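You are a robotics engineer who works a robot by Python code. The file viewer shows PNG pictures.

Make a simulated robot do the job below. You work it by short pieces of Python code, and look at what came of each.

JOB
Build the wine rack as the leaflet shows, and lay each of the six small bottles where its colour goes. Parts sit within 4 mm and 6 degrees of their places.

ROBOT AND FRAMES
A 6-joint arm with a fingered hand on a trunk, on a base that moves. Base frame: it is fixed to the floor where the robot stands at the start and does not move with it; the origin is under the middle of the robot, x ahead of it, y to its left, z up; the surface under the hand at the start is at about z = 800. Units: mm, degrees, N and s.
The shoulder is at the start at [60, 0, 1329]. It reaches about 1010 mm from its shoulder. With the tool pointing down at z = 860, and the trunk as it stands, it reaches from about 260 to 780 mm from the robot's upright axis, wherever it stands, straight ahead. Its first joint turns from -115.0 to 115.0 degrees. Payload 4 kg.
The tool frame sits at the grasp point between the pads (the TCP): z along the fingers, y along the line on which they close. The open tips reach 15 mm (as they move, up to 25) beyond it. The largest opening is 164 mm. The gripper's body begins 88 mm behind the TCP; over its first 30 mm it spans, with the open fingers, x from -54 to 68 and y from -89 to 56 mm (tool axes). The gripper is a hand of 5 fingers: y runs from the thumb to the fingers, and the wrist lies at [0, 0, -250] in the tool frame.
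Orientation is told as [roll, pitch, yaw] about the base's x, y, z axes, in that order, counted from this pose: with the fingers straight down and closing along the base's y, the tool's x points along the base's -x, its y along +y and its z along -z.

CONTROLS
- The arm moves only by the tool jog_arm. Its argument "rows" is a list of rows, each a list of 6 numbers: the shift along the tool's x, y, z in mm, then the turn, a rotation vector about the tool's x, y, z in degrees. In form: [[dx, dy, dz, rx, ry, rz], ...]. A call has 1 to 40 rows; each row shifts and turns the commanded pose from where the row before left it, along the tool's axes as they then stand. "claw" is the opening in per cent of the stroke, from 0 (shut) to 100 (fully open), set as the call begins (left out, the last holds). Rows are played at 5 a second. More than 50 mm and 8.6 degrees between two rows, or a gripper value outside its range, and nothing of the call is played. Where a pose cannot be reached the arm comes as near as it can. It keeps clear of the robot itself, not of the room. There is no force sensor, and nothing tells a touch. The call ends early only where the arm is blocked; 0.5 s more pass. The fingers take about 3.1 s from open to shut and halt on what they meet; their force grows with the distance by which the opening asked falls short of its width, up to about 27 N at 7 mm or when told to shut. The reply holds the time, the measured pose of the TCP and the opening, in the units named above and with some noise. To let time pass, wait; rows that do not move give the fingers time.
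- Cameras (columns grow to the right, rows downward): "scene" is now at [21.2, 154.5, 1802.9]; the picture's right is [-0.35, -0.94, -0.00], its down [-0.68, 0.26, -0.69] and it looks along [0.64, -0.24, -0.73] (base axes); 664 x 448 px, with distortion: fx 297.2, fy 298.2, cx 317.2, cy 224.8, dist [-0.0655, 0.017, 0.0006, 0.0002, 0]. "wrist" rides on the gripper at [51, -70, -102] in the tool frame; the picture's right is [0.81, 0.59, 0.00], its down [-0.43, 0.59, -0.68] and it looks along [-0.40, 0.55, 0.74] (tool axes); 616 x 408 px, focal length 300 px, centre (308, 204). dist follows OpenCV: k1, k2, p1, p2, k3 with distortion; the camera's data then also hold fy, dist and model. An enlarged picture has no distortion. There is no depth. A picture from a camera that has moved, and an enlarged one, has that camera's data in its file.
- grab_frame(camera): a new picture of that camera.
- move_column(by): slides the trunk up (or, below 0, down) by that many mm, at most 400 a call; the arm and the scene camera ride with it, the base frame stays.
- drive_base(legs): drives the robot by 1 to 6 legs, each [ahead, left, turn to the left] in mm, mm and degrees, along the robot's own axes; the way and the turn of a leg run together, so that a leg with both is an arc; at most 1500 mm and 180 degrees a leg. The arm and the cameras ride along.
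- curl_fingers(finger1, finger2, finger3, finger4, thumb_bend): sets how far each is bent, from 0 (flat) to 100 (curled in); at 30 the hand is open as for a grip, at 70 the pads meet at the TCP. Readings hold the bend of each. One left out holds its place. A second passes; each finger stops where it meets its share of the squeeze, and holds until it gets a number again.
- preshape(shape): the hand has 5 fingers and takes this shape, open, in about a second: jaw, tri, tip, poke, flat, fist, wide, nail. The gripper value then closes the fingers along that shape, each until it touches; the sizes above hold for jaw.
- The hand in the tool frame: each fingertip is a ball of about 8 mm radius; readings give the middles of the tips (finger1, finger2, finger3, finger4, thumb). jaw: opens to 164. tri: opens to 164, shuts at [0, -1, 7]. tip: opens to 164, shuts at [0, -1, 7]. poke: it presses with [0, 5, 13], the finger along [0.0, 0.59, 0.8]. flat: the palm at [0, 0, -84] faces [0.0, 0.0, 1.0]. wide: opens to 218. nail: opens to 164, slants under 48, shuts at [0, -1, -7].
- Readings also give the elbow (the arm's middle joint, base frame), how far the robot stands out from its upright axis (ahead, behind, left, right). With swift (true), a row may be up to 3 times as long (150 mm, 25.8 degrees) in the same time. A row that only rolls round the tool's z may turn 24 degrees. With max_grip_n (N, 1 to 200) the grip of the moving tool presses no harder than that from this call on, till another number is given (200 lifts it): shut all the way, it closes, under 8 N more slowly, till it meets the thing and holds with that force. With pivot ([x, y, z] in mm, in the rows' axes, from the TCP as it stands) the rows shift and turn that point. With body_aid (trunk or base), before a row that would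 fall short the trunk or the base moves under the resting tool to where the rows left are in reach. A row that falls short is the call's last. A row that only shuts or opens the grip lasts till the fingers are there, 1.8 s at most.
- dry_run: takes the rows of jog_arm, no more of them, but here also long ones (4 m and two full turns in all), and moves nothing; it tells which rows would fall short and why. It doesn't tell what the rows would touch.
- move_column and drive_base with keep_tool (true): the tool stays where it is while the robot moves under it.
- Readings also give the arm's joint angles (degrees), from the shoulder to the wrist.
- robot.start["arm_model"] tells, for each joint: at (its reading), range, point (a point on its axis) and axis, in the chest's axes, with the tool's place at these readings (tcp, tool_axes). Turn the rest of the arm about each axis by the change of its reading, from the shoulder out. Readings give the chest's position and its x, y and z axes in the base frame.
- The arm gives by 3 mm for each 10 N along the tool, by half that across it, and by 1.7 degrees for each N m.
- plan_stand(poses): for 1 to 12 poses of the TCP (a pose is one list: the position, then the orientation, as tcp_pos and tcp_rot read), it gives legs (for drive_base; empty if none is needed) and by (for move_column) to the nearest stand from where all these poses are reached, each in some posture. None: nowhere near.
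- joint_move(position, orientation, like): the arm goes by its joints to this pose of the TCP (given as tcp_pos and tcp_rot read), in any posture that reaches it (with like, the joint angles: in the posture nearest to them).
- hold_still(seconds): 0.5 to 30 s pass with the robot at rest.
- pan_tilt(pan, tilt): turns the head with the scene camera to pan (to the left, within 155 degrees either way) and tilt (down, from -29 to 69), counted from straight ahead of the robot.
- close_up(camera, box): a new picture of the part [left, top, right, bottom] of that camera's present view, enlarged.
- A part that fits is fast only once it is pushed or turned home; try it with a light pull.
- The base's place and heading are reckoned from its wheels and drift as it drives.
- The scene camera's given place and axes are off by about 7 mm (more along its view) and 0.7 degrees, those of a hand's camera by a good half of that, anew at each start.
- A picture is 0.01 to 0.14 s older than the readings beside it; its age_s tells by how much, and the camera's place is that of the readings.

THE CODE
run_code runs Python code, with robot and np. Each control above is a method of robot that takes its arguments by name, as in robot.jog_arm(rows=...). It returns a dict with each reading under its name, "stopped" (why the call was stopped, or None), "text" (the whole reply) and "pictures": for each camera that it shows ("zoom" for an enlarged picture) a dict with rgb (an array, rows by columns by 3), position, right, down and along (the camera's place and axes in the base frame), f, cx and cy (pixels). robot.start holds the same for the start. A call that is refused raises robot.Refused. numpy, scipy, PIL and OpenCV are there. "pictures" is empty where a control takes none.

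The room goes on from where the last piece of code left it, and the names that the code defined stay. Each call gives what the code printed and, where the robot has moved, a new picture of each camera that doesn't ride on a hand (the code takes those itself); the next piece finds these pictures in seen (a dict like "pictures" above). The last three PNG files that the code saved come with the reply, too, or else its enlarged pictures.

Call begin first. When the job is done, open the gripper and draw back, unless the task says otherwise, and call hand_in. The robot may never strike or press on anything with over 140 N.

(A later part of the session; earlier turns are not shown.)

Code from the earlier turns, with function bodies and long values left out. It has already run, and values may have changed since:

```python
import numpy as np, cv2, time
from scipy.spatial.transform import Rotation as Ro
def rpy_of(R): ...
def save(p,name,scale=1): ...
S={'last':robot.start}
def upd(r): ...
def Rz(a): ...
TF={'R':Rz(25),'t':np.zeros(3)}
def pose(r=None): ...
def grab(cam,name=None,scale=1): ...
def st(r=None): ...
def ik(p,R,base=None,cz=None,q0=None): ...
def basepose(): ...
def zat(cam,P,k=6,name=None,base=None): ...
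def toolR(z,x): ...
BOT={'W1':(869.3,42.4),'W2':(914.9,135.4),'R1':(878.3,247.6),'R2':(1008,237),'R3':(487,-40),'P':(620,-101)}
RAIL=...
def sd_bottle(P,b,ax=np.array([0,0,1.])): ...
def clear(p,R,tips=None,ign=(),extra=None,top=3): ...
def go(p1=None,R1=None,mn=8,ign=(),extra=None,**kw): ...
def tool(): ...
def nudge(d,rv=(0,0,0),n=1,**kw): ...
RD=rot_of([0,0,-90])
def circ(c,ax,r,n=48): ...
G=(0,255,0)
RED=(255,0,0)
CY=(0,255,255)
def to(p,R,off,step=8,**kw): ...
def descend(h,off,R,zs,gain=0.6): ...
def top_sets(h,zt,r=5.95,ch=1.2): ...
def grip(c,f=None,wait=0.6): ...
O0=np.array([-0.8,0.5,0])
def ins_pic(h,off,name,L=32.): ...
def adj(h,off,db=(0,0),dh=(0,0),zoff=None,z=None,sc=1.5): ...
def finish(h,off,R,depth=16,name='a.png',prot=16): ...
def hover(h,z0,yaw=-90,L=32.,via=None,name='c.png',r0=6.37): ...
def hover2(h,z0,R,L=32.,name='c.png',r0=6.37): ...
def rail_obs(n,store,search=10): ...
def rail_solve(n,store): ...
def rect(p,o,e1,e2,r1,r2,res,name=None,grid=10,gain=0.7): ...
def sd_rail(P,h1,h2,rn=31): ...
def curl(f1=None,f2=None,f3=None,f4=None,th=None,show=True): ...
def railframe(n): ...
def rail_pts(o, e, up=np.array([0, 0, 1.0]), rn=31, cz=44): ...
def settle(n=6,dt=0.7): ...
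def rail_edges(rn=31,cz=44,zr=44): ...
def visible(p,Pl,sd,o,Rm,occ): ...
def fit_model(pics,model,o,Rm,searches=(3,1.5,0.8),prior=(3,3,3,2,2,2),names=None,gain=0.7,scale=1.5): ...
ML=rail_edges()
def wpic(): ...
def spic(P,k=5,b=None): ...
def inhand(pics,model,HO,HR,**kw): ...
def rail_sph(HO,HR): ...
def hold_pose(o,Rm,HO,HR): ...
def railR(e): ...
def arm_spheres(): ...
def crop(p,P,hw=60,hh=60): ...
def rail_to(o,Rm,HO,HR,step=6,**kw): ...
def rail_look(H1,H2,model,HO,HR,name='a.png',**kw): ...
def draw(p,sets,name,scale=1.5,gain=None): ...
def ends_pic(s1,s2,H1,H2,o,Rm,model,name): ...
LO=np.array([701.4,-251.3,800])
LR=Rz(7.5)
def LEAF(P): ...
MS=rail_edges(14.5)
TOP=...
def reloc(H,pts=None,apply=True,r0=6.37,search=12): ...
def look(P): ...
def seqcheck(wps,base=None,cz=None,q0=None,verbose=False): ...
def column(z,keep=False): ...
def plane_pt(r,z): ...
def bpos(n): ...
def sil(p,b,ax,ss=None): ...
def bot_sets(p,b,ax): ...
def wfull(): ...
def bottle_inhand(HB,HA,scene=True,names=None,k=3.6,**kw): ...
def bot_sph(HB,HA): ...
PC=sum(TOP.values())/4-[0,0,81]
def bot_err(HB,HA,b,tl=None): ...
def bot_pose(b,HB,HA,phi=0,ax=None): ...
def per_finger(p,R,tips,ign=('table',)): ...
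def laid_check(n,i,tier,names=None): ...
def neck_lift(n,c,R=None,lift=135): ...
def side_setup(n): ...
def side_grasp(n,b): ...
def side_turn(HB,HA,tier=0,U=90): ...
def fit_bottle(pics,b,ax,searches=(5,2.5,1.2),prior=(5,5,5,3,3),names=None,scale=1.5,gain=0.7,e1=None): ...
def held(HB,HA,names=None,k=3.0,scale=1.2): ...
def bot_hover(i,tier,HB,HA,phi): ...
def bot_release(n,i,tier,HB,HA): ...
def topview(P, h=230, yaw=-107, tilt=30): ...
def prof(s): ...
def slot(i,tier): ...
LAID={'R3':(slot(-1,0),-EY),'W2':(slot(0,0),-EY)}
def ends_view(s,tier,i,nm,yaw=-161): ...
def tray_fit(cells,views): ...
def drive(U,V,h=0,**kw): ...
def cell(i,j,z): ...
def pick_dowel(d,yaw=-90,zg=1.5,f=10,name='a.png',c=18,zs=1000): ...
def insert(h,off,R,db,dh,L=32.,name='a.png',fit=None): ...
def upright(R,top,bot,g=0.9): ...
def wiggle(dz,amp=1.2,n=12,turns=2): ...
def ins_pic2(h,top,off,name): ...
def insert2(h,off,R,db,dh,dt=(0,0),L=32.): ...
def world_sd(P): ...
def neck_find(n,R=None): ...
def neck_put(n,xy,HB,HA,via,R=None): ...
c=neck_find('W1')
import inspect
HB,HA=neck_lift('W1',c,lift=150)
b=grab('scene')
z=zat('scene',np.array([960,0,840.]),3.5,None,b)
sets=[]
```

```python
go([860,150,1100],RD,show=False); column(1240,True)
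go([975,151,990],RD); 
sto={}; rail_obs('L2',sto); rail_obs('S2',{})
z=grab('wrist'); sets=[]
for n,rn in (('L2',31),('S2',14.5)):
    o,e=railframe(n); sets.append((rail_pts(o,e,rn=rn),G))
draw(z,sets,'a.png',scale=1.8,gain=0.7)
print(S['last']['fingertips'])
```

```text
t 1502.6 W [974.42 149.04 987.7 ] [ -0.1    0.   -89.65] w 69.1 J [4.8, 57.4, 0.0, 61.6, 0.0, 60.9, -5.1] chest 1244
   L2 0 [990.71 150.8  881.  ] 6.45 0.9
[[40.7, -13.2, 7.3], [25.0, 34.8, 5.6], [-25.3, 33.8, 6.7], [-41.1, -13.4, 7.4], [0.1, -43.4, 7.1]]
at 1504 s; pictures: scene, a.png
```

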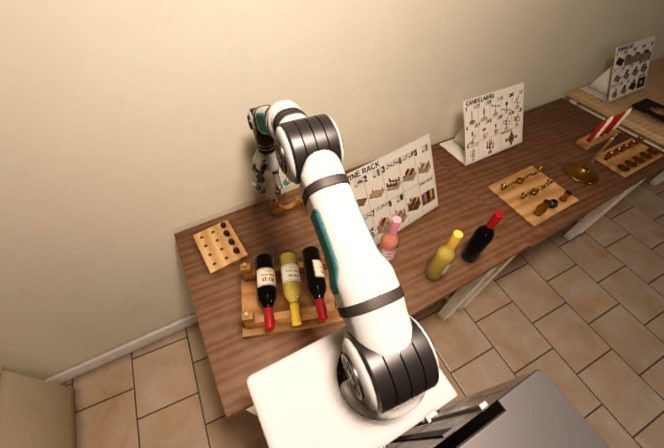

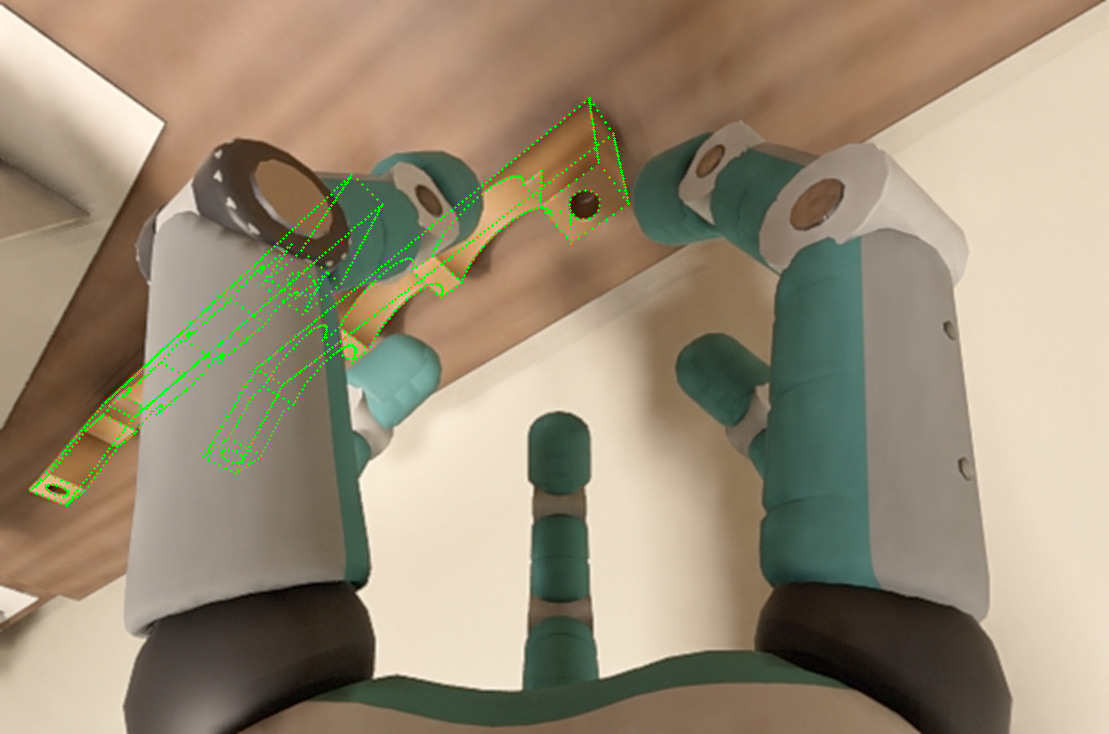

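```python
RAIL['L2'][0]=np.array([990.7,150.8,881.])
o,e=railframe('L2'); Rp=toolR([0,0,-1],e); print(rpy_of(Rp))
h=RAIL['L2'][0]
go(h+[0,0,40],Rp,show=False); to(h+[0,0,22],Rp,O0,tol=1,n=2)
print(clear(h-[0,0,11],Rp,top=4))
to(h-[0,0,11],Rp,O0,tol=0.8,n=3)
r=grip(0,14,1.0); print(r['grip_width'],r['fingertips']); st()
z=wpic(); draw(z,[(rail_pts(o,e),G)],'a.png',scale=1.5,gain=0.7);
```

```text
[  0.     0.   -87.98]
fine 2 at [991.19 150.61 902.93] err [ 0.49 -0.19 -0.07] rot [  0.2   -0.04 -87.56]
[(10.7, 'L2'), (40.4, 'wall'), (44.8, 'S2'), (54.6, 'table')]
fine 3 at [992.64 151.53 869.7 ] err [ 1.94  0.73 -0.3 ] rot [  0.01  -0.   -88.1 ]
21.6 [[19.3, -5.1, 5.9], [9.0, 15.6, 5.2], [-9.3, 15.6, 5.4], [-21.1, -5.6, 6.0], [0.1, -16.7, 6.6]]
t 1513.3 W [992.13 152.65 869.7 ] [ -0.1    0.   -88.15] w 21.6 J [4.4, 72.7, 0.0, 50.7, 0.0, 56.4, -6.3] chest 1244
at 1513 s; pictures: scene, a.png
```

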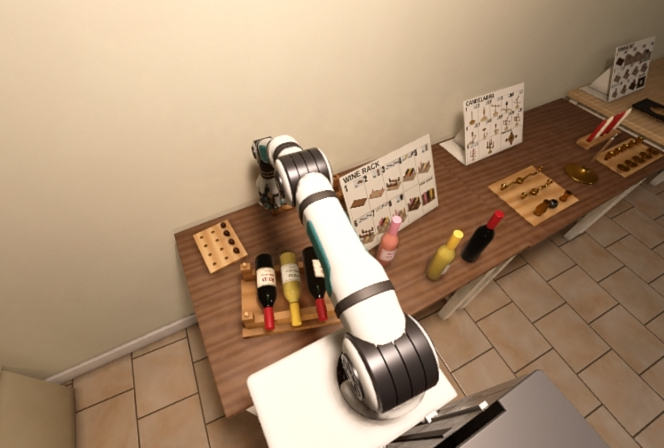

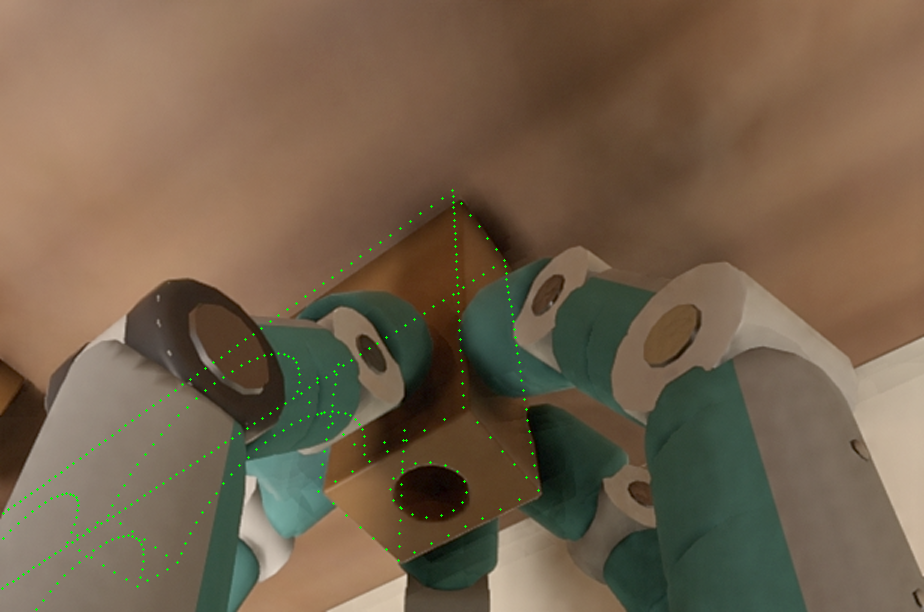

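```python
o,e=railframe('L2'); t0,_=tool()
nudge([0,0,1.5]); nudge(e*135,n=20); st(); upd(robot.hold_still(seconds=0.5))
t1,_=tool(); d=t1-t0; d[2]=0; print(d)
RAIL['L2']=[RAIL['L2'][0]+d,RAIL['L2'][1]+d]
nudge([0,0,t0[2]-t1[2]]); r=grip(42,200,0.8); nudge([0,0,60],n=5); nudge([-10,0,60],n=3); upd(robot.hold_still(seconds=0.5))
o,e=railframe('L2'); z=wfull(); b=grab('scene'); s=spic(o+[0,0,30],4,b)
o2,Rm=fit_model([z,s],ML,o,railR(e),searches=(4,2,1),prior=(4,4,0.1,0.1,0.1,2),names=['a.png','b.png'])
print(o,o2,Ro.from_matrix(Rm).as_euler('xyz',degrees=True))
```

```text
t 1519.2 W [987.73 288.96 873.4 ] [  0.     0.   -88.15] w 21.5 J [-6.6, 72.0, 0.0, 51.6, 0.1, 56.2, 4.7] chest 1244
[ -4.36 136.19   0.  ]
fit d [ 0.37 -0.35 -0.03 -0.02 -0.04 -0.1 ] n [303, 299] inl 0.69
[991.09 152.19 800.  ] [991.43 152.57 799.97] [-0.02 -0.04 91.92]
at 1526 s; pictures: scene, a.png, b.png
```

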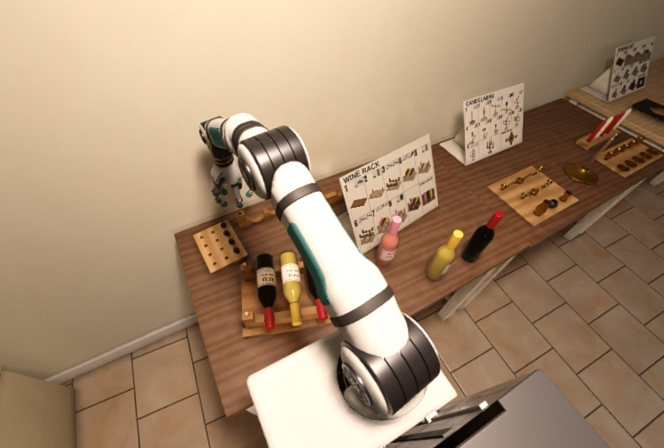

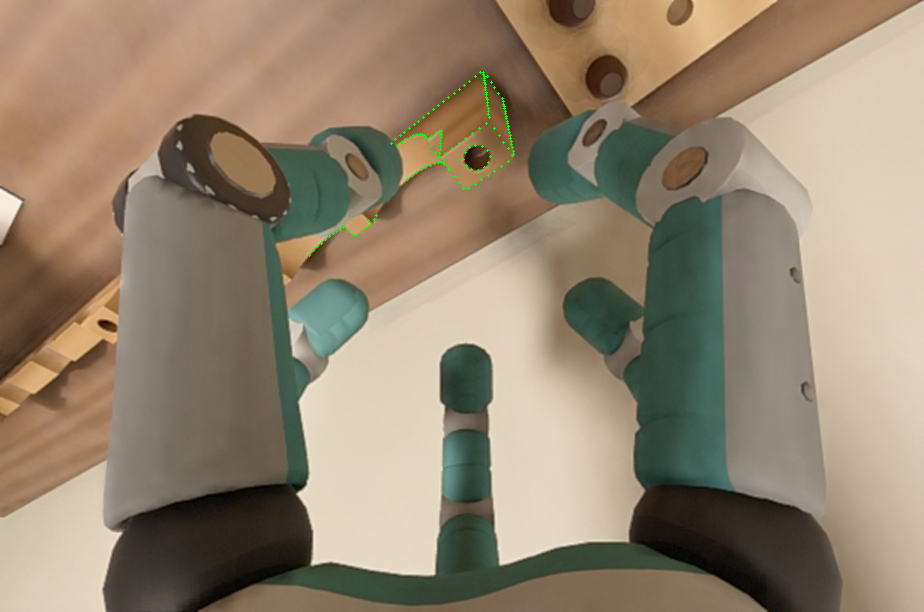

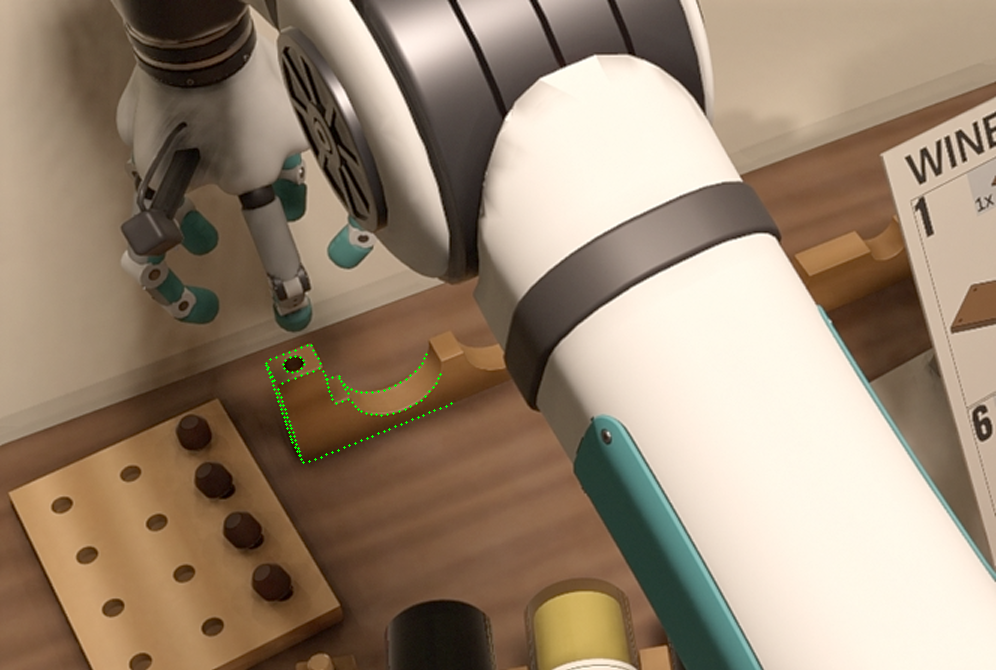

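```python
e=Rm[:,0].copy(); e[2]=0; e/=np.linalg.norm(e); o=np.array([o2[0],o2[1],800.]); RAIL['L2']=[o+135*e+[0,0,81],o-135*e+[0,0,81]]
Rg=toolR([0,0,-1],e); OG=np.array([0,8,22.5])
pg=o-Rg@OG; print(pg, ik(pg,Rg))
go(pg+[0,0,150],Rg,show=False)
grip(48,25); curl(42,50,50,42,50); settle()
print(clear(pg,Rg,top=5), per_finger(pg,Rg,S['last']['fingertips']))
go(pg+[0,0,70],Rg); upd(robot.hold_still(seconds=0.5))
z=wfull(); s=spic(o+[0,0,30],4)
o2,Rm=fit_model([z,s],ML,o,railR(e),searches=(3,1.5,1),prior=(4,4,0.1,0.1,0.1,2),names=['a.png','b.png'])
print(o,o2,Ro.from_matrix(Rm).as_euler('xyz',degrees=True))
```

```text
[983.43 152.3  822.5 ] (array([ 4.52, 77.53,  0.  , 49.28,  0.  , 53.2 , -6.37]), np.float64(27.803029579076686))
bend [42.0, 50.0, 50.0, 42.0, 50.0] [[62.3, -19.9, 6.8], [29.3, 39.3, 6.5], [-28.5, 39.1, 5.8], [-61.7, -20.3, 7.1], [0.3, -47.8, 6.2]]
bend [42.0, 50.0, 50.0, 42.0, 50.0] [[62.3, -19.9, 6.8], [29.3, 39.3, 6.5], [-28.5, 39.1, 5.8], [-61.7, -20.3, 7.1], [0.3, -47.8, 6.2]]
[(7.4, 'table'), (9.1, 'L2'), (28.4, 'S2'), (44.7, 'wall'), (101.7, 'tray')] ['L2 9.2', 'L2 12.7', 'L2 12.1', 'L2 9.1', 'L2 36.8']
t 1531.3 W [982.25 152.4  893.4 ] [ -0.1    0.   -88.15] w 53.3 J [4.5, 68.1, 0.0, 56.1, 0.0, 55.6, -6.4] chest 1244
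fit d [-0.35  0.37  0.82 -0.17  0.04 -0.11] n [357, 441] inl 0.67
[991.43 152.57 800.  ] [991.06 152.21 800.82] [-0.17  0.04 91.81]
at 1532 s; pictures: scene, a.png, b.png
```

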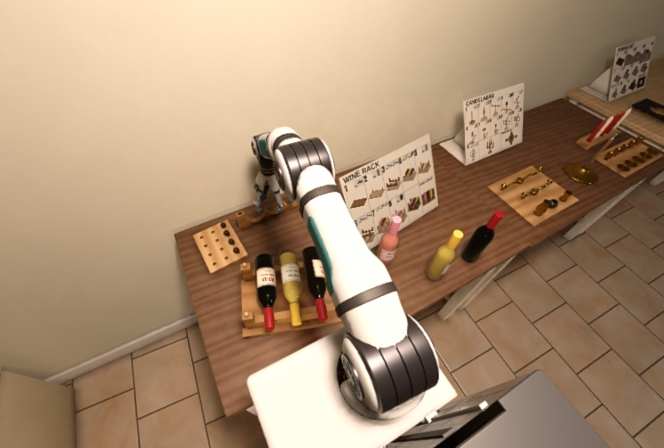

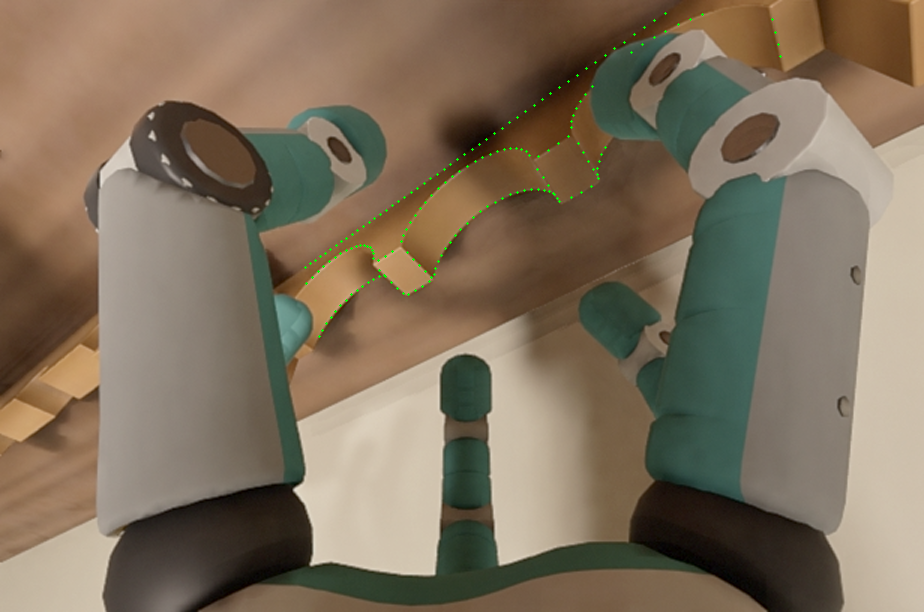

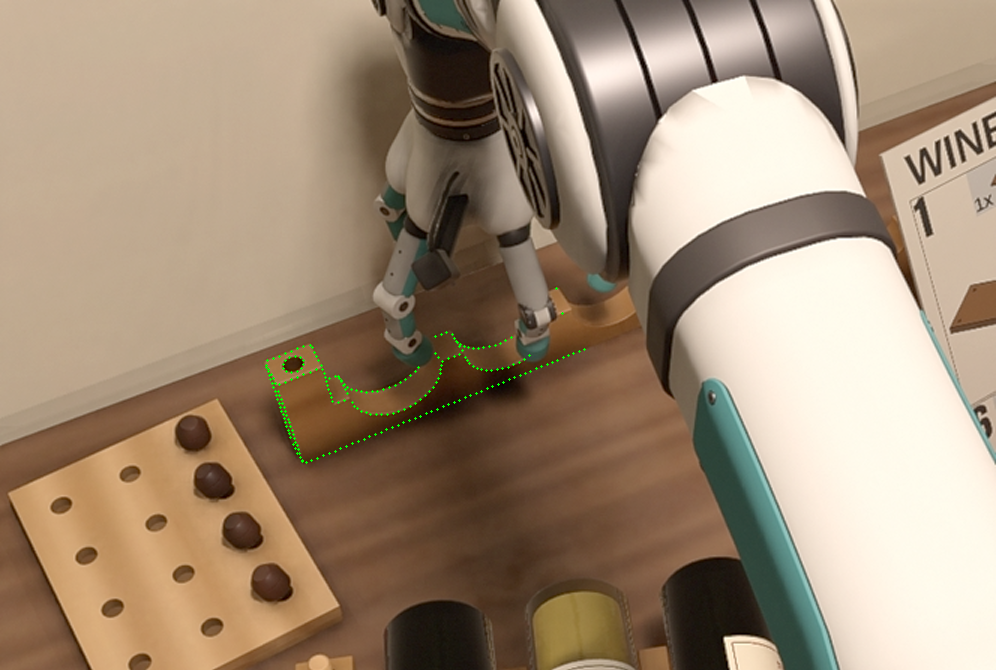

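```python
o=np.array([991.2,152.3,800.]); 
to(o+[0,0,30],Rg,OG,tol=1,n=2,show=False); to(o,Rg,OG,tol=0.8,n=3,step=5)
curl(53,55,55,53); curl(68,68,68,68); settle()
t,Rt=tool(); HO=Rt.T@(o-t); HR=Rt.T@railR(e); print(HO)
nudge([0,0,12],n=6); nudge([0,0,28],n=4); upd(robot.hold_still(seconds=0.6)); RAIL.pop('L2')
zw=wpic(); s=spic(o+[0,0,70],4)
HO,HR=inhand([zw,s],ML,HO,HR,names=['a.png','b.png']); print(S['last']['fingertips'])
```

```text
fine 2 at [991.49 151.88 799.81] err [ 0.29 -0.42 -0.19] rot [ -0.04  -0.03 -88.11]
bend [53.0, 55.0, 55.0, 53.0, 50.0] [[40.7, -12.4, 6.5], [23.1, 31.2, 6.3], [-22.3, 31.0, 5.8], [-41.6, -12.5, 5.8], [0.3, -47.8, 6.2]]
bend [58.0, 58.0, 58.0, 58.0, 50.0] [[28.0, -10.6, 12.1], [16.2, 22.7, 11.8], [-17.2, 21.8, 13.0], [-27.8, -10.8, 11.6], [0.3, -47.8, 6.2]]
bend [58.0, 58.0, 58.0, 58.0, 38.0] [[26.1, -10.2, 13.1], [15.8, 23.3, 12.8], [-15.7, 22.4, 13.1], [-25.5, -9.8, 13.9], [0.3, -47.8, 6.2]]
[-0.48  6.9  24.84]
fit d [-0.08  1.25  1.06 -0.01 -0.41  0.13] n [133, 338] inl 0.75
in tool [-0.57  5.65 23.77] world [990.   152.07 839.78] [ 0.16 -0.43 92.05]
[[26.1, -10.2, 13.1], [15.8, 23.3, 12.8], [-15.7, 22.4, 13.1], [-27.3, -10.2, 12.8], [0.3, -47.8, 6.2]]
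at 1544 s; pictures: scene, a.png, b.png
```

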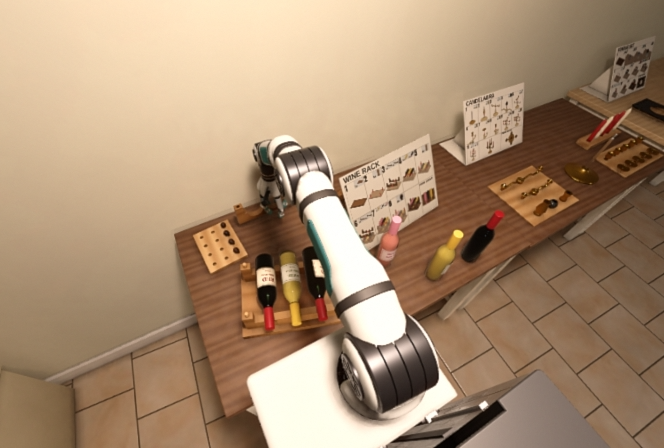

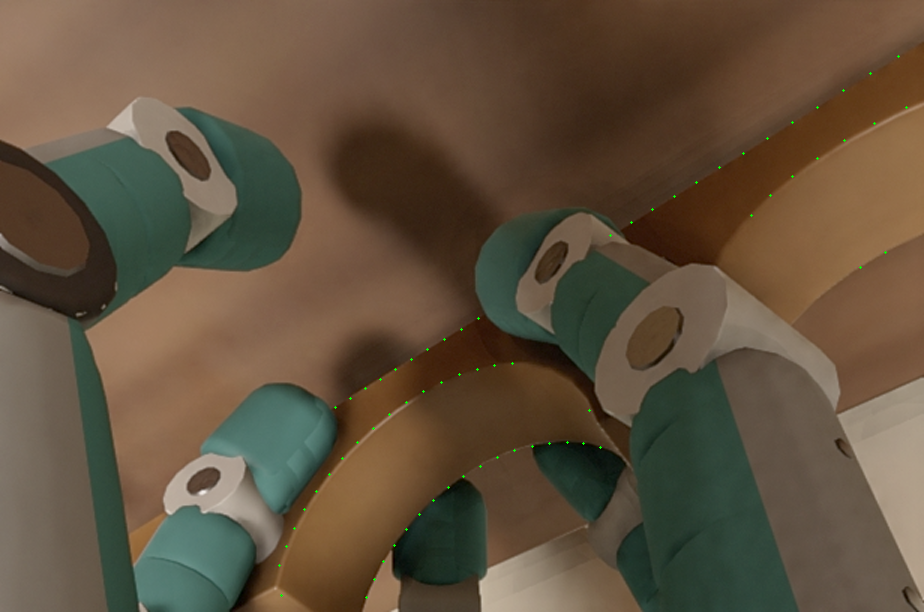

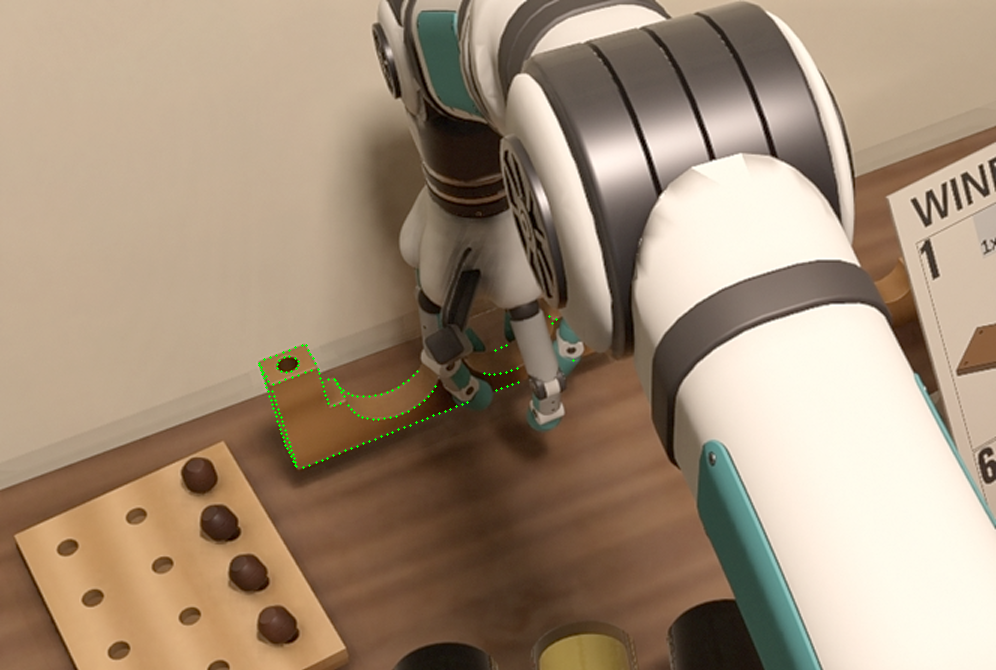

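```python
EXR=rail_sph(HO,HR); print(TOP)
HB_,HC_=TOP['B'],TOP['C']; eT=(HB_-HC_)/np.linalg.norm(HB_-HC_); OT=(HB_+HC_)/2; RmT=railR(eT)
p,R=pose(); go(p+[0,0,150],None,extra=EXR,step=15,show=False,mn=5)
pt,RT=hold_pose(OT+[111,0,85],RmT,HO,HR); go(pt,RT,extra=EXR,step=15,astep=3)
drive(115,basepose()[1],0); look(OT+[-40,0,0]); st()
pt,RT=hold_pose(OT+[0,0,45],RmT,HO,HR); go(pt,RT,extra=EXR,step=8)
upd(robot.hold_still(seconds=0.5)); b=grab('scene')
ims=[]
for n in 'ABCD':
    z=zat('scene',TOP[n]+[0,0,8],6,None,b); q=crop(z,TOP[n]+[0,0,8],45,45)
    ims.append(draw(q,[(circ(TOP[n]+[0,0,16],[0,0,1],4.75,20),RED),(circ(TOP[n],[0,0,1],6.37,24),CY)],None,3,0.7))
hh=min(i.shape[0] for i in ims); save(np.hstack([i[:hh] for i in ims]),'a.png')
```

```text
{'A': array([598.1, 389.4, 902. ]), 'B': array([751.7, 342.2, 902. ]), 'C': array([672.4,  83.8, 902. ]), 'D': array([518.7, 131.1, 902. ])}
t 1549.3 W [ 817.12  212.46 1008.2 ] [   0.1    -0.5  -106.75] w 32.3 J [-0.9, 32.3, 0.0, 103.2, -0.7, 44.4, 18.2] chest 1244
base [118.78 205.76   0.1 ]
t 1551.8 W [ 709.55  212.96 1008.6 ] [   0.1    -0.5  -107.15] w 32.3 J [-0.9, 32.3, 0.0, 103.2, -0.7, 44.3, 18.6] chest 1244
t 1553.7 W [705.64 214.88 971.2 ] [   0.1    -0.5  -107.15] w 32.3 J [-1.1, 36.0, 0.0, 103.8, -0.7, 40.1, 18.9] chest 1244
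at 1554 s; pictures: scene, a.png
```

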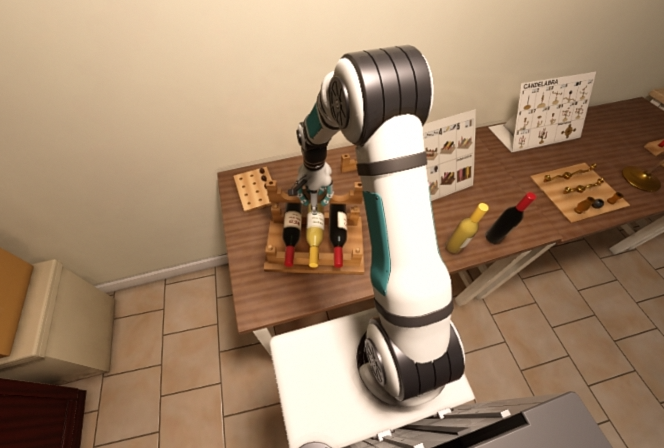

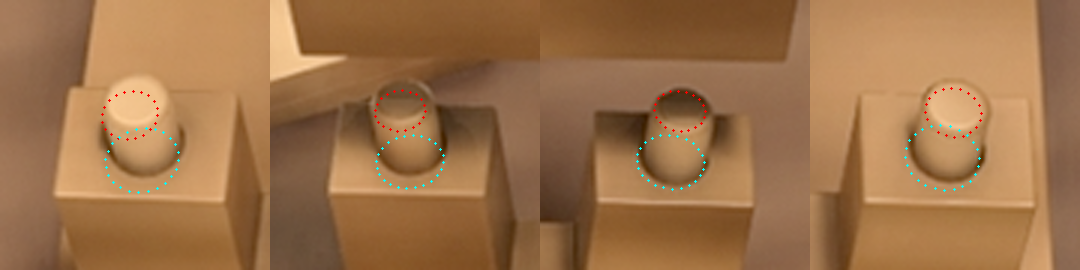

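```python
def posts_model(names):
    P=[];T=[];fr=[]
    for n in names:
        o,e=railframe(n); Rm=railR(e); Pl,Tl,sd=(ML if n[0]=='L' else MS); k=(np.abs(Pl[:,0])>119.5)&(Pl[:,2]>30)&(np.hypot(np.abs(Pl[:,0])-135,Pl[:,1])>7)
        P.append(o+Pl[k]@Rm.T-PC);T.append(Tl[k]@Rm.T);fr.append((o,Rm,sd))
    def sd(Q):
        Qw=Q+PC; d=[s((Qw-o)@Rm) for o,Rm,s in fr]+[sd_bottle(Qw,b,ax) for b,ax in LAID.values()]
        d+=[np.maximum(np.hypot(Qw[:,0]-t[0],Qw[:,1]-t[1])-6,Qw[:,2]-918) for t in TOP.values()]
        return np.min(d,axis=0)
    return np.vstack(P),np.vstack(T),sd
def reloc2(names=('L1','S1'),apply=True,searches=(5,2.5,1.2,0.7),name='a.png',extra=None):
    upd(robot.hold_still(seconds=0.5)); b=grab('scene'); M=posts_model(names); pics=[]; Hs=[h for n in names for h in RAIL[n]]
    for h in Hs:
        z=spic(h-[0,0,15],6,b); q=crop(z,h-[0,0,15],90,90)
        if extra is not None:
            t,Rt=tool(); q['occ']=(np.vstack([q['occ'][0],t+extra[0]@Rt.T]),np.concatenate([q['occ'][1],extra[1]]))
        pics.append(q)
    o,Rm=fit_model(pics,M,PC,np.eye(3),searches=searches,prior=(6,6,0.05,0.01,0.01,1.5))
    ims=[draw(q,[((o+M[0]@Rm.T)[visible(q,M[0],M[2],o,Rm,q['occ'])],G)],None,1.6,0.7) for q in pics]; hh=min(i.shape[0] for i in ims); save(np.hstack([i[:hh] for i in ims]),name)
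    ang=Ro.from_matrix(Rm).as_rotvec(degrees=True)[2]; d=o-PC; d[2]=0; print('seen rack shift',d,'ang',ang)
    if apply:
        Rr=Rz(-ang); t=PC-Rr@(PC+d); t[2]=0; TF['R']=Rr@TF['R']; TF['t']=Rr@TF['t']+t
reloc2(extra=EXR)
```

```text
fit d [ 1.1  -1.12  2.51  0.    0.    0.1 ] n [98, 44, 99, 53] inl 0.8
seen rack shift [ 1.1  -1.12  0.  ] ang 0.1040413601730671
at 1555 s; pictures: scene, a.png
```

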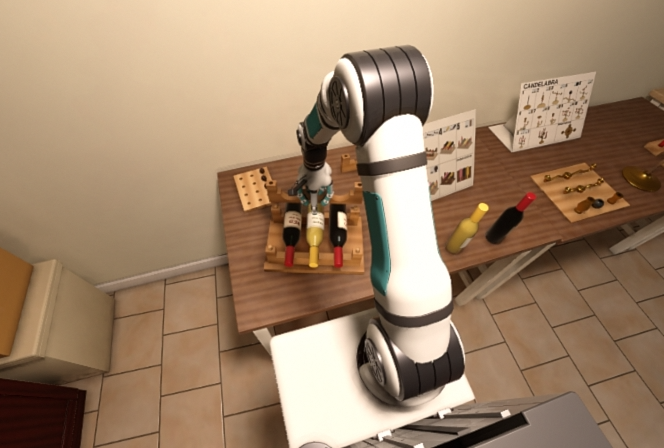

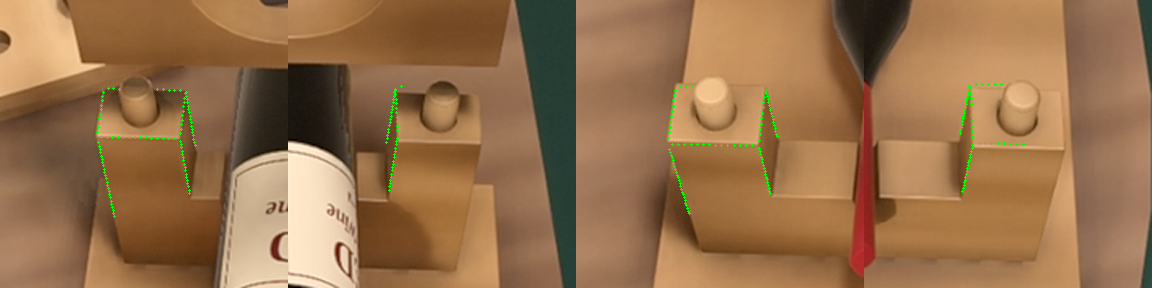

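```python
src=inspect.getsource(fit_model)
src=src.replace("gain=0.7,scale=1.5):","gain=0.7,scale=1.5,free=(1,1,1,1,1,1)):").replace("def PR(x): return o0+R0_@x[:3],R0_@Ro.from_rotvec(x[3:],degrees=True).as_matrix()","def PR(x): x=x*np.array(free); return o0+R0_@x[:3],R0_@Ro.from_rotvec(x[3:],degrees=True).as_matrix()").replace("def fit_model","def fit_model2")
exec(src)
def reloc2(names=('L1','S1'),apply=True,searches=(5,2.5,1.2,0.7),name='a.png',extra=None):
    upd(robot.hold_still(seconds=0.5)); b=grab('scene'); M=posts_model(names); pics=[]; Hs=[h for n in names for h in RAIL[n]]
    for h in Hs:
        z=spic(h-[0,0,15],6,b); q=crop(z,h-[0,0,15],90,90); C,r=q['occ']; r=r.copy(); r[-28:]-=12; q['occ']=(C,r)
        if extra is not None:
            t,Rt=tool(); q['occ']=(np.vstack([q['occ'][0],t+extra[0]@Rt.T]),np.concatenate([q['occ'][1],extra[1]]))
        pics.append(q)
    o,Rm=fit_model2(pics,M,PC,np.eye(3),searches=searches,prior=(6,6,1,1,1,1.5),free=(1,1,0,0,0,1))
    ims=[draw(q,[((o+M[0]@Rm.T)[visible(q,M[0],M[2],o,Rm,q['occ'])],G)],None,1.6,0.7) for q in pics]; hh=min(i.shape[0] for i in ims); save(np.hstack([i[:hh] for i in ims]),name)
    ang=Ro.from_matrix(Rm).as_rotvec(degrees=True)[2]; d=o-PC; d[2]=0; print('seen rack shift',d,'ang',ang)
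    if apply:
        Rr=Rz(-ang); t=PC-Rr@(PC+d); t[2]=0; TF['R']=Rr@TF['R']; TF['t']=Rr@TF['t']+t
reloc2(extra=EXR)
def rail_diff(H1,H2,model,HO,HR,name='b.png'):
    upd(robot.hold_still(seconds=0.5)); b=grab('scene'); zw=wpic(); s1=spic(H1+[0,0,50],6,b); s2=spic(H2+[0,0,50],6,b)
    for s in (s1,s2):
        C,r=s['occ']; r=r.copy(); r[-28:]-=12; s['occ']=(C,r)
    t,Rt=zw['tool']
    o,Rm=fit_model2([zw],model,t+Rt@HO,Rt@HR,searches=(2,1,0.6)); print('wrist only',o,Ro.from_matrix(Rm).as_euler('xyz',degrees=True))
    o3,R3=fit_model2([zw,s1,s2],model,t+Rt@HO,Rt@HR,searches=(3,2,1,0.6)); print('all',o3,Ro.from_matrix(R3).as_euler('xyz',degrees=True))
    o4,R4=fit_model2([s1,s2],model,[o3[0],o3[1],o[2]],R3,searches=(3,2,1,0.6),free=(1,1,0,0,0,1)); print('scene',o4,Ro.from_matrix(R4).as_euler('xyz',degrees=True))
    for oo,RR in ((o,Rm),(o3,R3),(o4,R4)):
        E=[oo+s*135*RR[:,0] for s in (1,-1)]; print('  ends-holes',E[0]-H1,E[1]-H2)
    ends_pic(s1,s2,H1,H2,o4,R4,model,name)
    return [(Rt.T@(oo-t),Rt.T@RR) for oo,RR in ((o,Rm),(o3,R3),(o4,R4))]
rail_to(OT+[0,0,26],RmT,HO,HR)
HH=rail_diff(HB_,HC_,ML,HO,HR); print(HO,[h[0] for h in HH])
```

```text
fit d [-0.35  0.04  0.    0.    0.   -0.05] n [70, 99, 87, 97] inl 0.72
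seen rack shift [-0.35  0.04  0.  ] ang -0.048129378071638626
fine 4 at [712.24 212.75 927.04] err [ 0.19 -0.25 -0.96] rot [   0.09   -0.47 -107.24]
fit d [ 0.15  0.12 -0.31  0.88 -0.62  0.14] n [127] inl 0.98
wrist only [712.03 212.98 926.62] [ 0.93 -0.58 73.03]
fit d [ 0.38  0.35  0.22  0.36  0.3  -0.38] n [126, 322, 263] inl 0.86
all [711.88 213.26 927.15] [ 0.4   0.35 72.53]
fit d [ 0.03 -0.37  0.    0.    0.    0.  ] n [320, 262] inl 0.83
scene [712.24 213.18 926.62] [ 0.4   0.35 72.53]
  ends-holes [-0.27 -0.11 25.98] [ 0.23  0.06 23.26]
  ends-holes [ 0.71 -0.17 24.32] [-1.06  0.69 25.98]
  ends-holes [ 1.07 -0.25 23.79] [-0.69  0.61 25.45]
[-0.57  5.65 23.77] [array([-0.41,  5.52, 24.08]), array([-0.19,  5.29, 23.55]), array([-0.16,  5.66, 24.08])]
at 1559 s; pictures: scene, a.png, b.png
```

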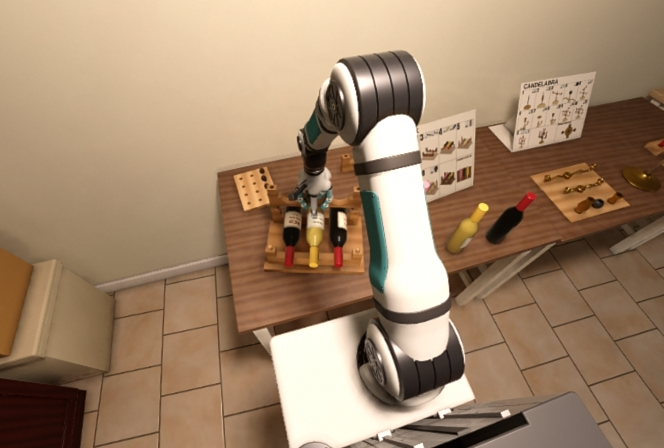

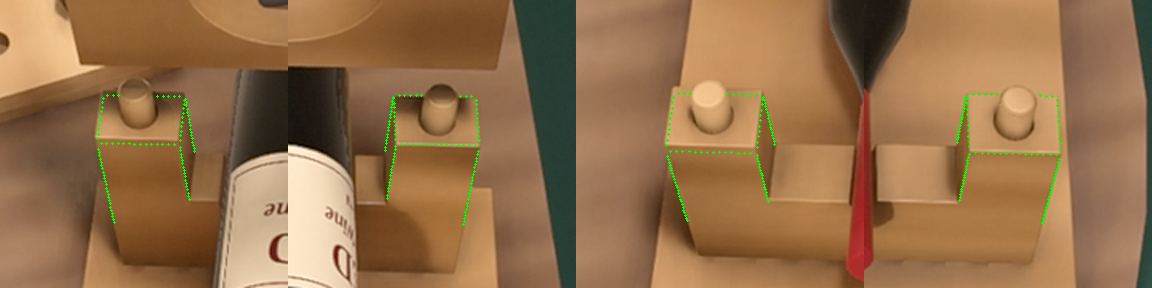

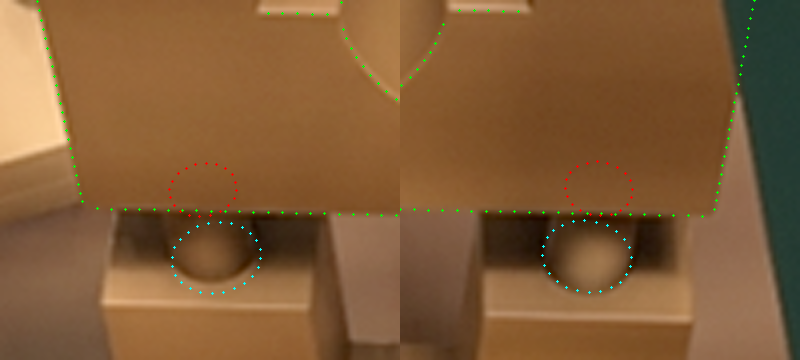

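```python
rail_to(OT+[0,0,50],RmT,HO,HR,show=False); upd(robot.hold_still(seconds=0.5))
b=grab('scene'); M=posts_model(('L1','S1')); pics=[]
for h in [TOP[n] for n in 'BCAD']:
    z=spic(h-[0,0,15],6,b); q=crop(z,h-[0,0,10],60,60); C,r=q['occ']; r=r.copy(); r[-28:]-=12; q['occ']=(C,r); pics.append(q)
k=M[0][:,2]+PC[2]>901; Mt=(M[0][k],M[1][k],M[2])
for du in (0,2,4):
    o,Rm=fit_model2(pics,Mt,PC+[du,0,0],np.eye(3),searches=(1.5,1,0.7),prior=(6,6,1,1,1,1.5),free=(1,1,0,0,0,1)); print(du,o-PC)
ims=[draw(q,[((o+M[0]@Rm.T)[visible(q,M[0],M[2],o,Rm,q['occ'])],G)],None,2.5,0.7) for q in pics]; save(np.hstack(ims),'a.png')
zw=wfull(); sets=[]
for n,md in (('L1',ML),):
    oo,e=railframe(n); sets.append(((oo+md[0]@railR(e).T),G))
draw(zw,sets,'b.png',1.5,0.6);
```

```text
fit d [ 1.16 -0.04 -0.    0.    0.   -0.38] n [33, 42, 40, 40] inl 0.66
0 [ 1.16 -0.04  0.  ]
fit d [-0.84 -0.04  0.    0.    0.   -0.38] n [33, 42, 42, 40] inl 0.63
2 [ 1.16 -0.04  0.  ]
fit d [-2.73 -0.07  0.    0.    0.   -0.34] n [36, 22, 42, 36] inl 0.71
4 [ 1.27 -0.07  0.  ]
at 1563 s; pictures: scene, a.png, b.png
```

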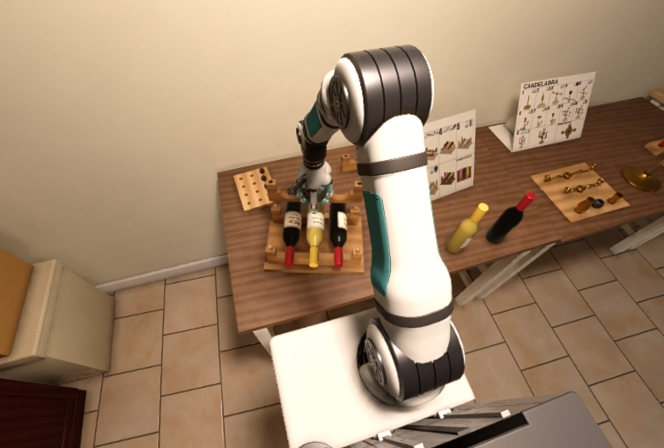

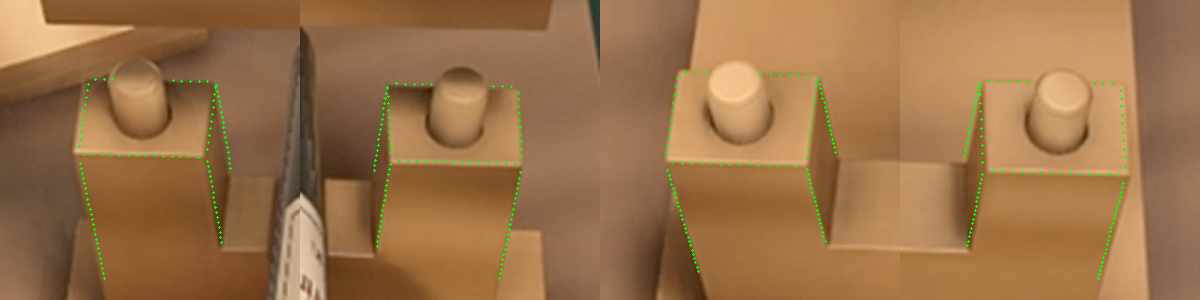

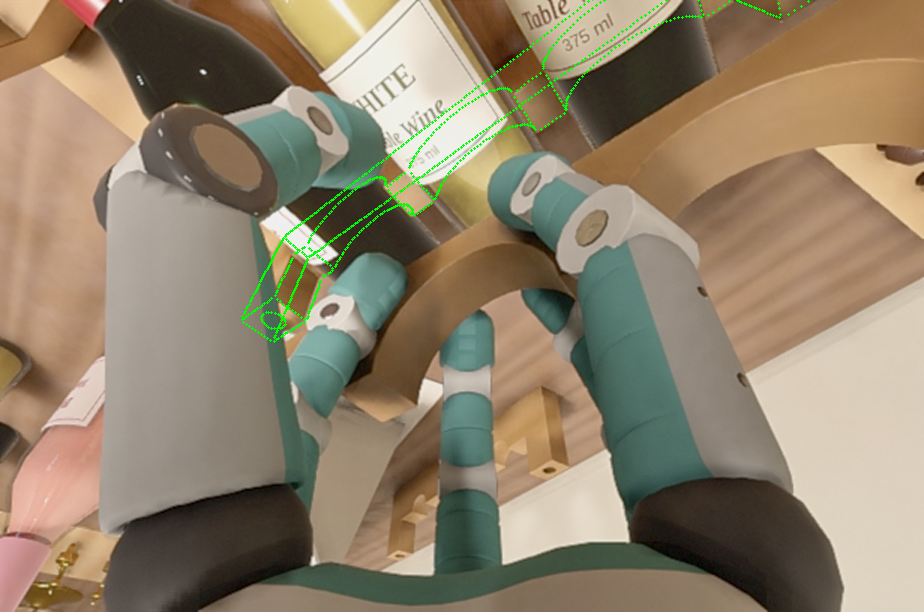

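```python
def applyTF(d,ang):
    Rr=Rz(-ang); d=np.array([d[0],d[1],0.]); t=PC-Rr@(PC+d); t[2]=0; TF['R']=Rr@TF['R']; TF['t']=Rr@TF['t']+t
applyTF([1.2,-0.05],-0.36)
HO,HR=HH[2]
rail_to(OT+[0,0,24],RmT,HO,HR); HH=rail_diff(HB_,HC_,ML,HO,HR)
HO,HR=HH[2]; rail_to(OT+[0,0,19.5],RmT,HO,HR,tol=0.5,ztol=0.8)
descend(OT,HO,None,[16,13,10])
HH=rail_diff(HB_,HC_,ML,HO,HR); print(HO,[h[0] for h in HH],S['last']['fingertips'])
```

```text
fine 2 at [712.15 213.01 925.16] err [ 0.1   0.01 -0.84] rot [   0.51    0.03 -106.93]
fit d [-0.38  0.03 -0.1   0.48 -0.77  0.44] n [129] inl 0.96
wrist only [712.03 212.6  925.16] [ 0.46 -0.93 73.27]
fit d [-0.04  0.66  1.24  0.08  0.13 -0.02] n [127, 302, 247] inl 0.85
all [711.53 213.11 926.5 ] [ 0.05 -0.03 72.81]
fit d [ 0.1  -1.02  0.    0.    0.   -0.  ] n [306, 248] inl 0.79
scene [712.53 212.9  925.16] [ 0.05 -0.03 72.81]
  ends-holes [-0.81 -0.34 25.35] [ 0.78 -0.47 20.97]
  ends-holes [-0.28 -0.12 24.57] [-0.76  0.33 24.43]
  ends-holes [ 0.73 -0.33 23.23] [ 0.24  0.13 23.09]
fine 6 at [712.45 213.67 921.5 ] err [ 0.4   0.67 -0.  ] rot [   0.54    0.05 -106.89]
  dz 16 bottom-hole [-0.58  0.08 17.64] w 32.3
  dz 13 bottom-hole [-0.18  0.29 12.39] w 29.1
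  dz 10 bottom-hole [ 1.03 -0.42 11.75] w 27.2
fit d [-0.18  0.76  0.47  1.71  1.3   0.86] n [129] inl 0.98
wrist only [711.55 212.67 912.44] [ 1.7   1.57 73.8 ]
fit d [-0.27  1.56  2.14  1.79  2.71  0.03] n [127, 300, 243] inl 0.78
all [710.77 212.83 914.1 ] [ 1.76  2.99 72.99]
fit d [ 0.14 -1.34 -0.    0.    0.   -0.02] n [295, 241] inl 0.7
scene [712.08 212.57 912.39] [ 1.76  2.99 72.97]
  ends-holes [-2.49  0.06  6.74] [ 1.5  -0.72 14.15]
  ends-holes [-1.48 -0.46  5.05] [-1.08  0.11 19.16]
  ends-holes [-0.12 -0.73  3.34] [ 0.19 -0.14 17.45]
[-0.1   6.02 24.19] [array([-0.28,  5.26, 23.71]), array([-0.37,  4.48, 22.04]), array([-0.23,  5.79, 23.76])] [[26.1, -10.2, 13.1], [15.8, 23.3, 12.8], [-16.6, 22.7, 11.5], [-25.0, -10.0, 13.1], [0.0, -42.5, 3.1]]
at 1572 s; pictures: scene, b.png
```

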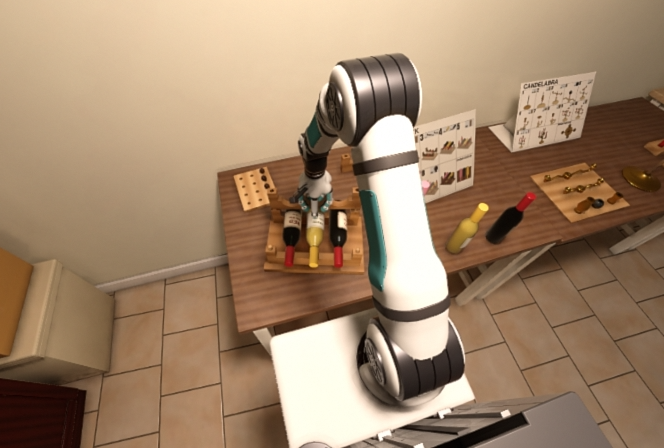

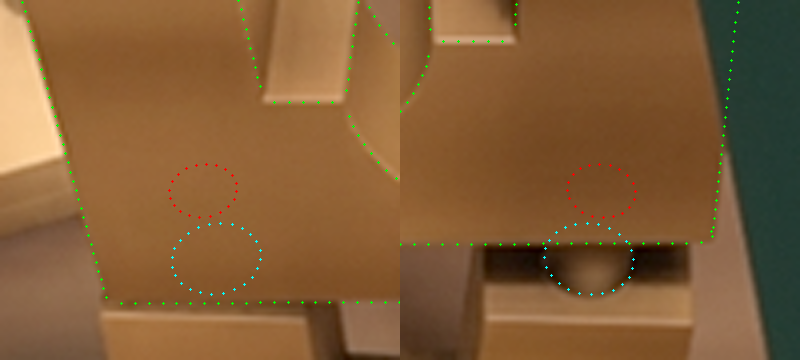

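```python
def rot_about(P,rv,n=2):
    t,Rt=tool(); Rr=Ro.from_rotvec(rv,degrees=True).as_matrix(); d=(P+Rr@(t-P))-t; nudge(d,rv,n=n)
def cpic(name='a.png'):
    upd(robot.hold_still(seconds=0.5)); b=grab('scene'); ims=[]
    for H in S['HH']:
        z=zat('scene',H+[0,0,20],6,None,b); q=crop(z,H+[0,0,15],45,45); ims.append(draw(q,[(circ(H,[0,0,1],6.37,24),CY)],None,2.5,0.7))
    return np.hstack(ims)
S['HH']=(HB_,HC_); ims=[]
for a in (0.55,-1.1,0.55):
    rot_about(HB_,[0,0,a]); ims.append(cpic()); print(S['last']['fingertips'])
save(np.vstack(ims),'a.png')
```

```text
[[26.1, -10.2, 13.1], [15.8, 23.3, 12.8], [-16.6, 22.7, 11.5], [-25.0, -10.0, 13.1], [0.0, -42.5, 3.1]]
[[26.1, -10.2, 13.1], [15.8, 23.3, 12.8], [-16.6, 22.7, 11.5], [-25.0, -10.0, 13.1], [0.0, -42.5, 3.1]]
[[26.1, -10.2, 13.1], [15.8, 23.3, 12.8], [-16.6, 22.7, 11.5], [-25.0, -10.0, 13.1], [0.0, -42.5, 3.1]]
at 1576 s; pictures: scene, a.png
```

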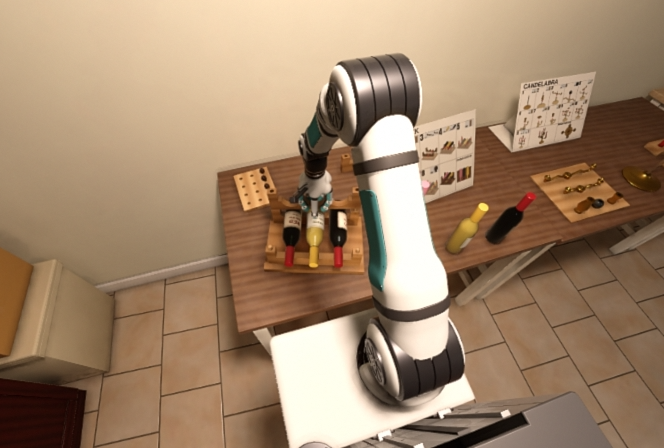

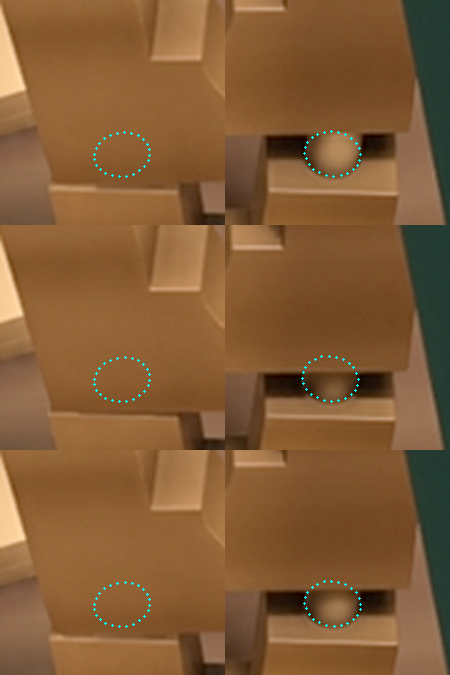

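```python
ax=np.cross(eT,[0,0,1.]); ims=[]
rot_about(HB_+[0,0,5],ax*0.8); ims.append(cpic())
for a in (0.35,-0.7,0.35):
    rot_about(HB_,[0,0,a]); ims.append(cpic()); print(S['last']['fingertips'])
save(np.vstack([np.hstack(ims[:2]),np.hstack(ims[2:])]),'a.png')
HH=rail_diff(HB_,HC_,ML,*HH[2])
```

```text
[[26.2, -11.0, 13.1], [16.0, 23.0, 11.2], [-14.5, 23.3, 12.3], [-25.8, -10.0, 11.5], [0.0, -42.5, 3.1]]
[[25.4, -10.0, 13.1], [16.5, 23.3, 12.3], [-14.5, 23.3, 12.3], [-25.8, -10.0, 11.5], [0.0, -42.5, 3.1]]
[[26.4, -10.3, 12.0], [16.5, 23.3, 12.3], [-14.5, 23.3, 12.3], [-25.8, -10.0, 11.5], [0.0, -42.5, 3.1]]
fit d [-0.21  0.55  0.78 -0.67  0.11  0.57] n [129] inl 0.98
wrist only [711.92 212.98 913.  ] [ 1.08  2.28 73.43]
fit d [-0.31  0.23  0.01 -1.31  0.68  0.16] n [126, 315, 268] inl 0.77
all [712.16 212.77 912.23] [ 0.42  2.85 73.03]
fit d [-0.07  0.71  0.    0.    0.    0.02] n [315, 267] inl 0.8
scene [711.46 212.91 913.01] [ 0.42  2.85 73.04]
  ends-holes [-1.31  0.07  5.64] [ 1.04 -0.11 16.36]
  ends-holes [-0.18 -0.47  3.51] [ 0.4   0.01 16.94]
  ends-holes [-0.92 -0.31  4.29] [-0.27  0.14 17.72]
at 1581 s; pictures: scene, a.png, b.png
```

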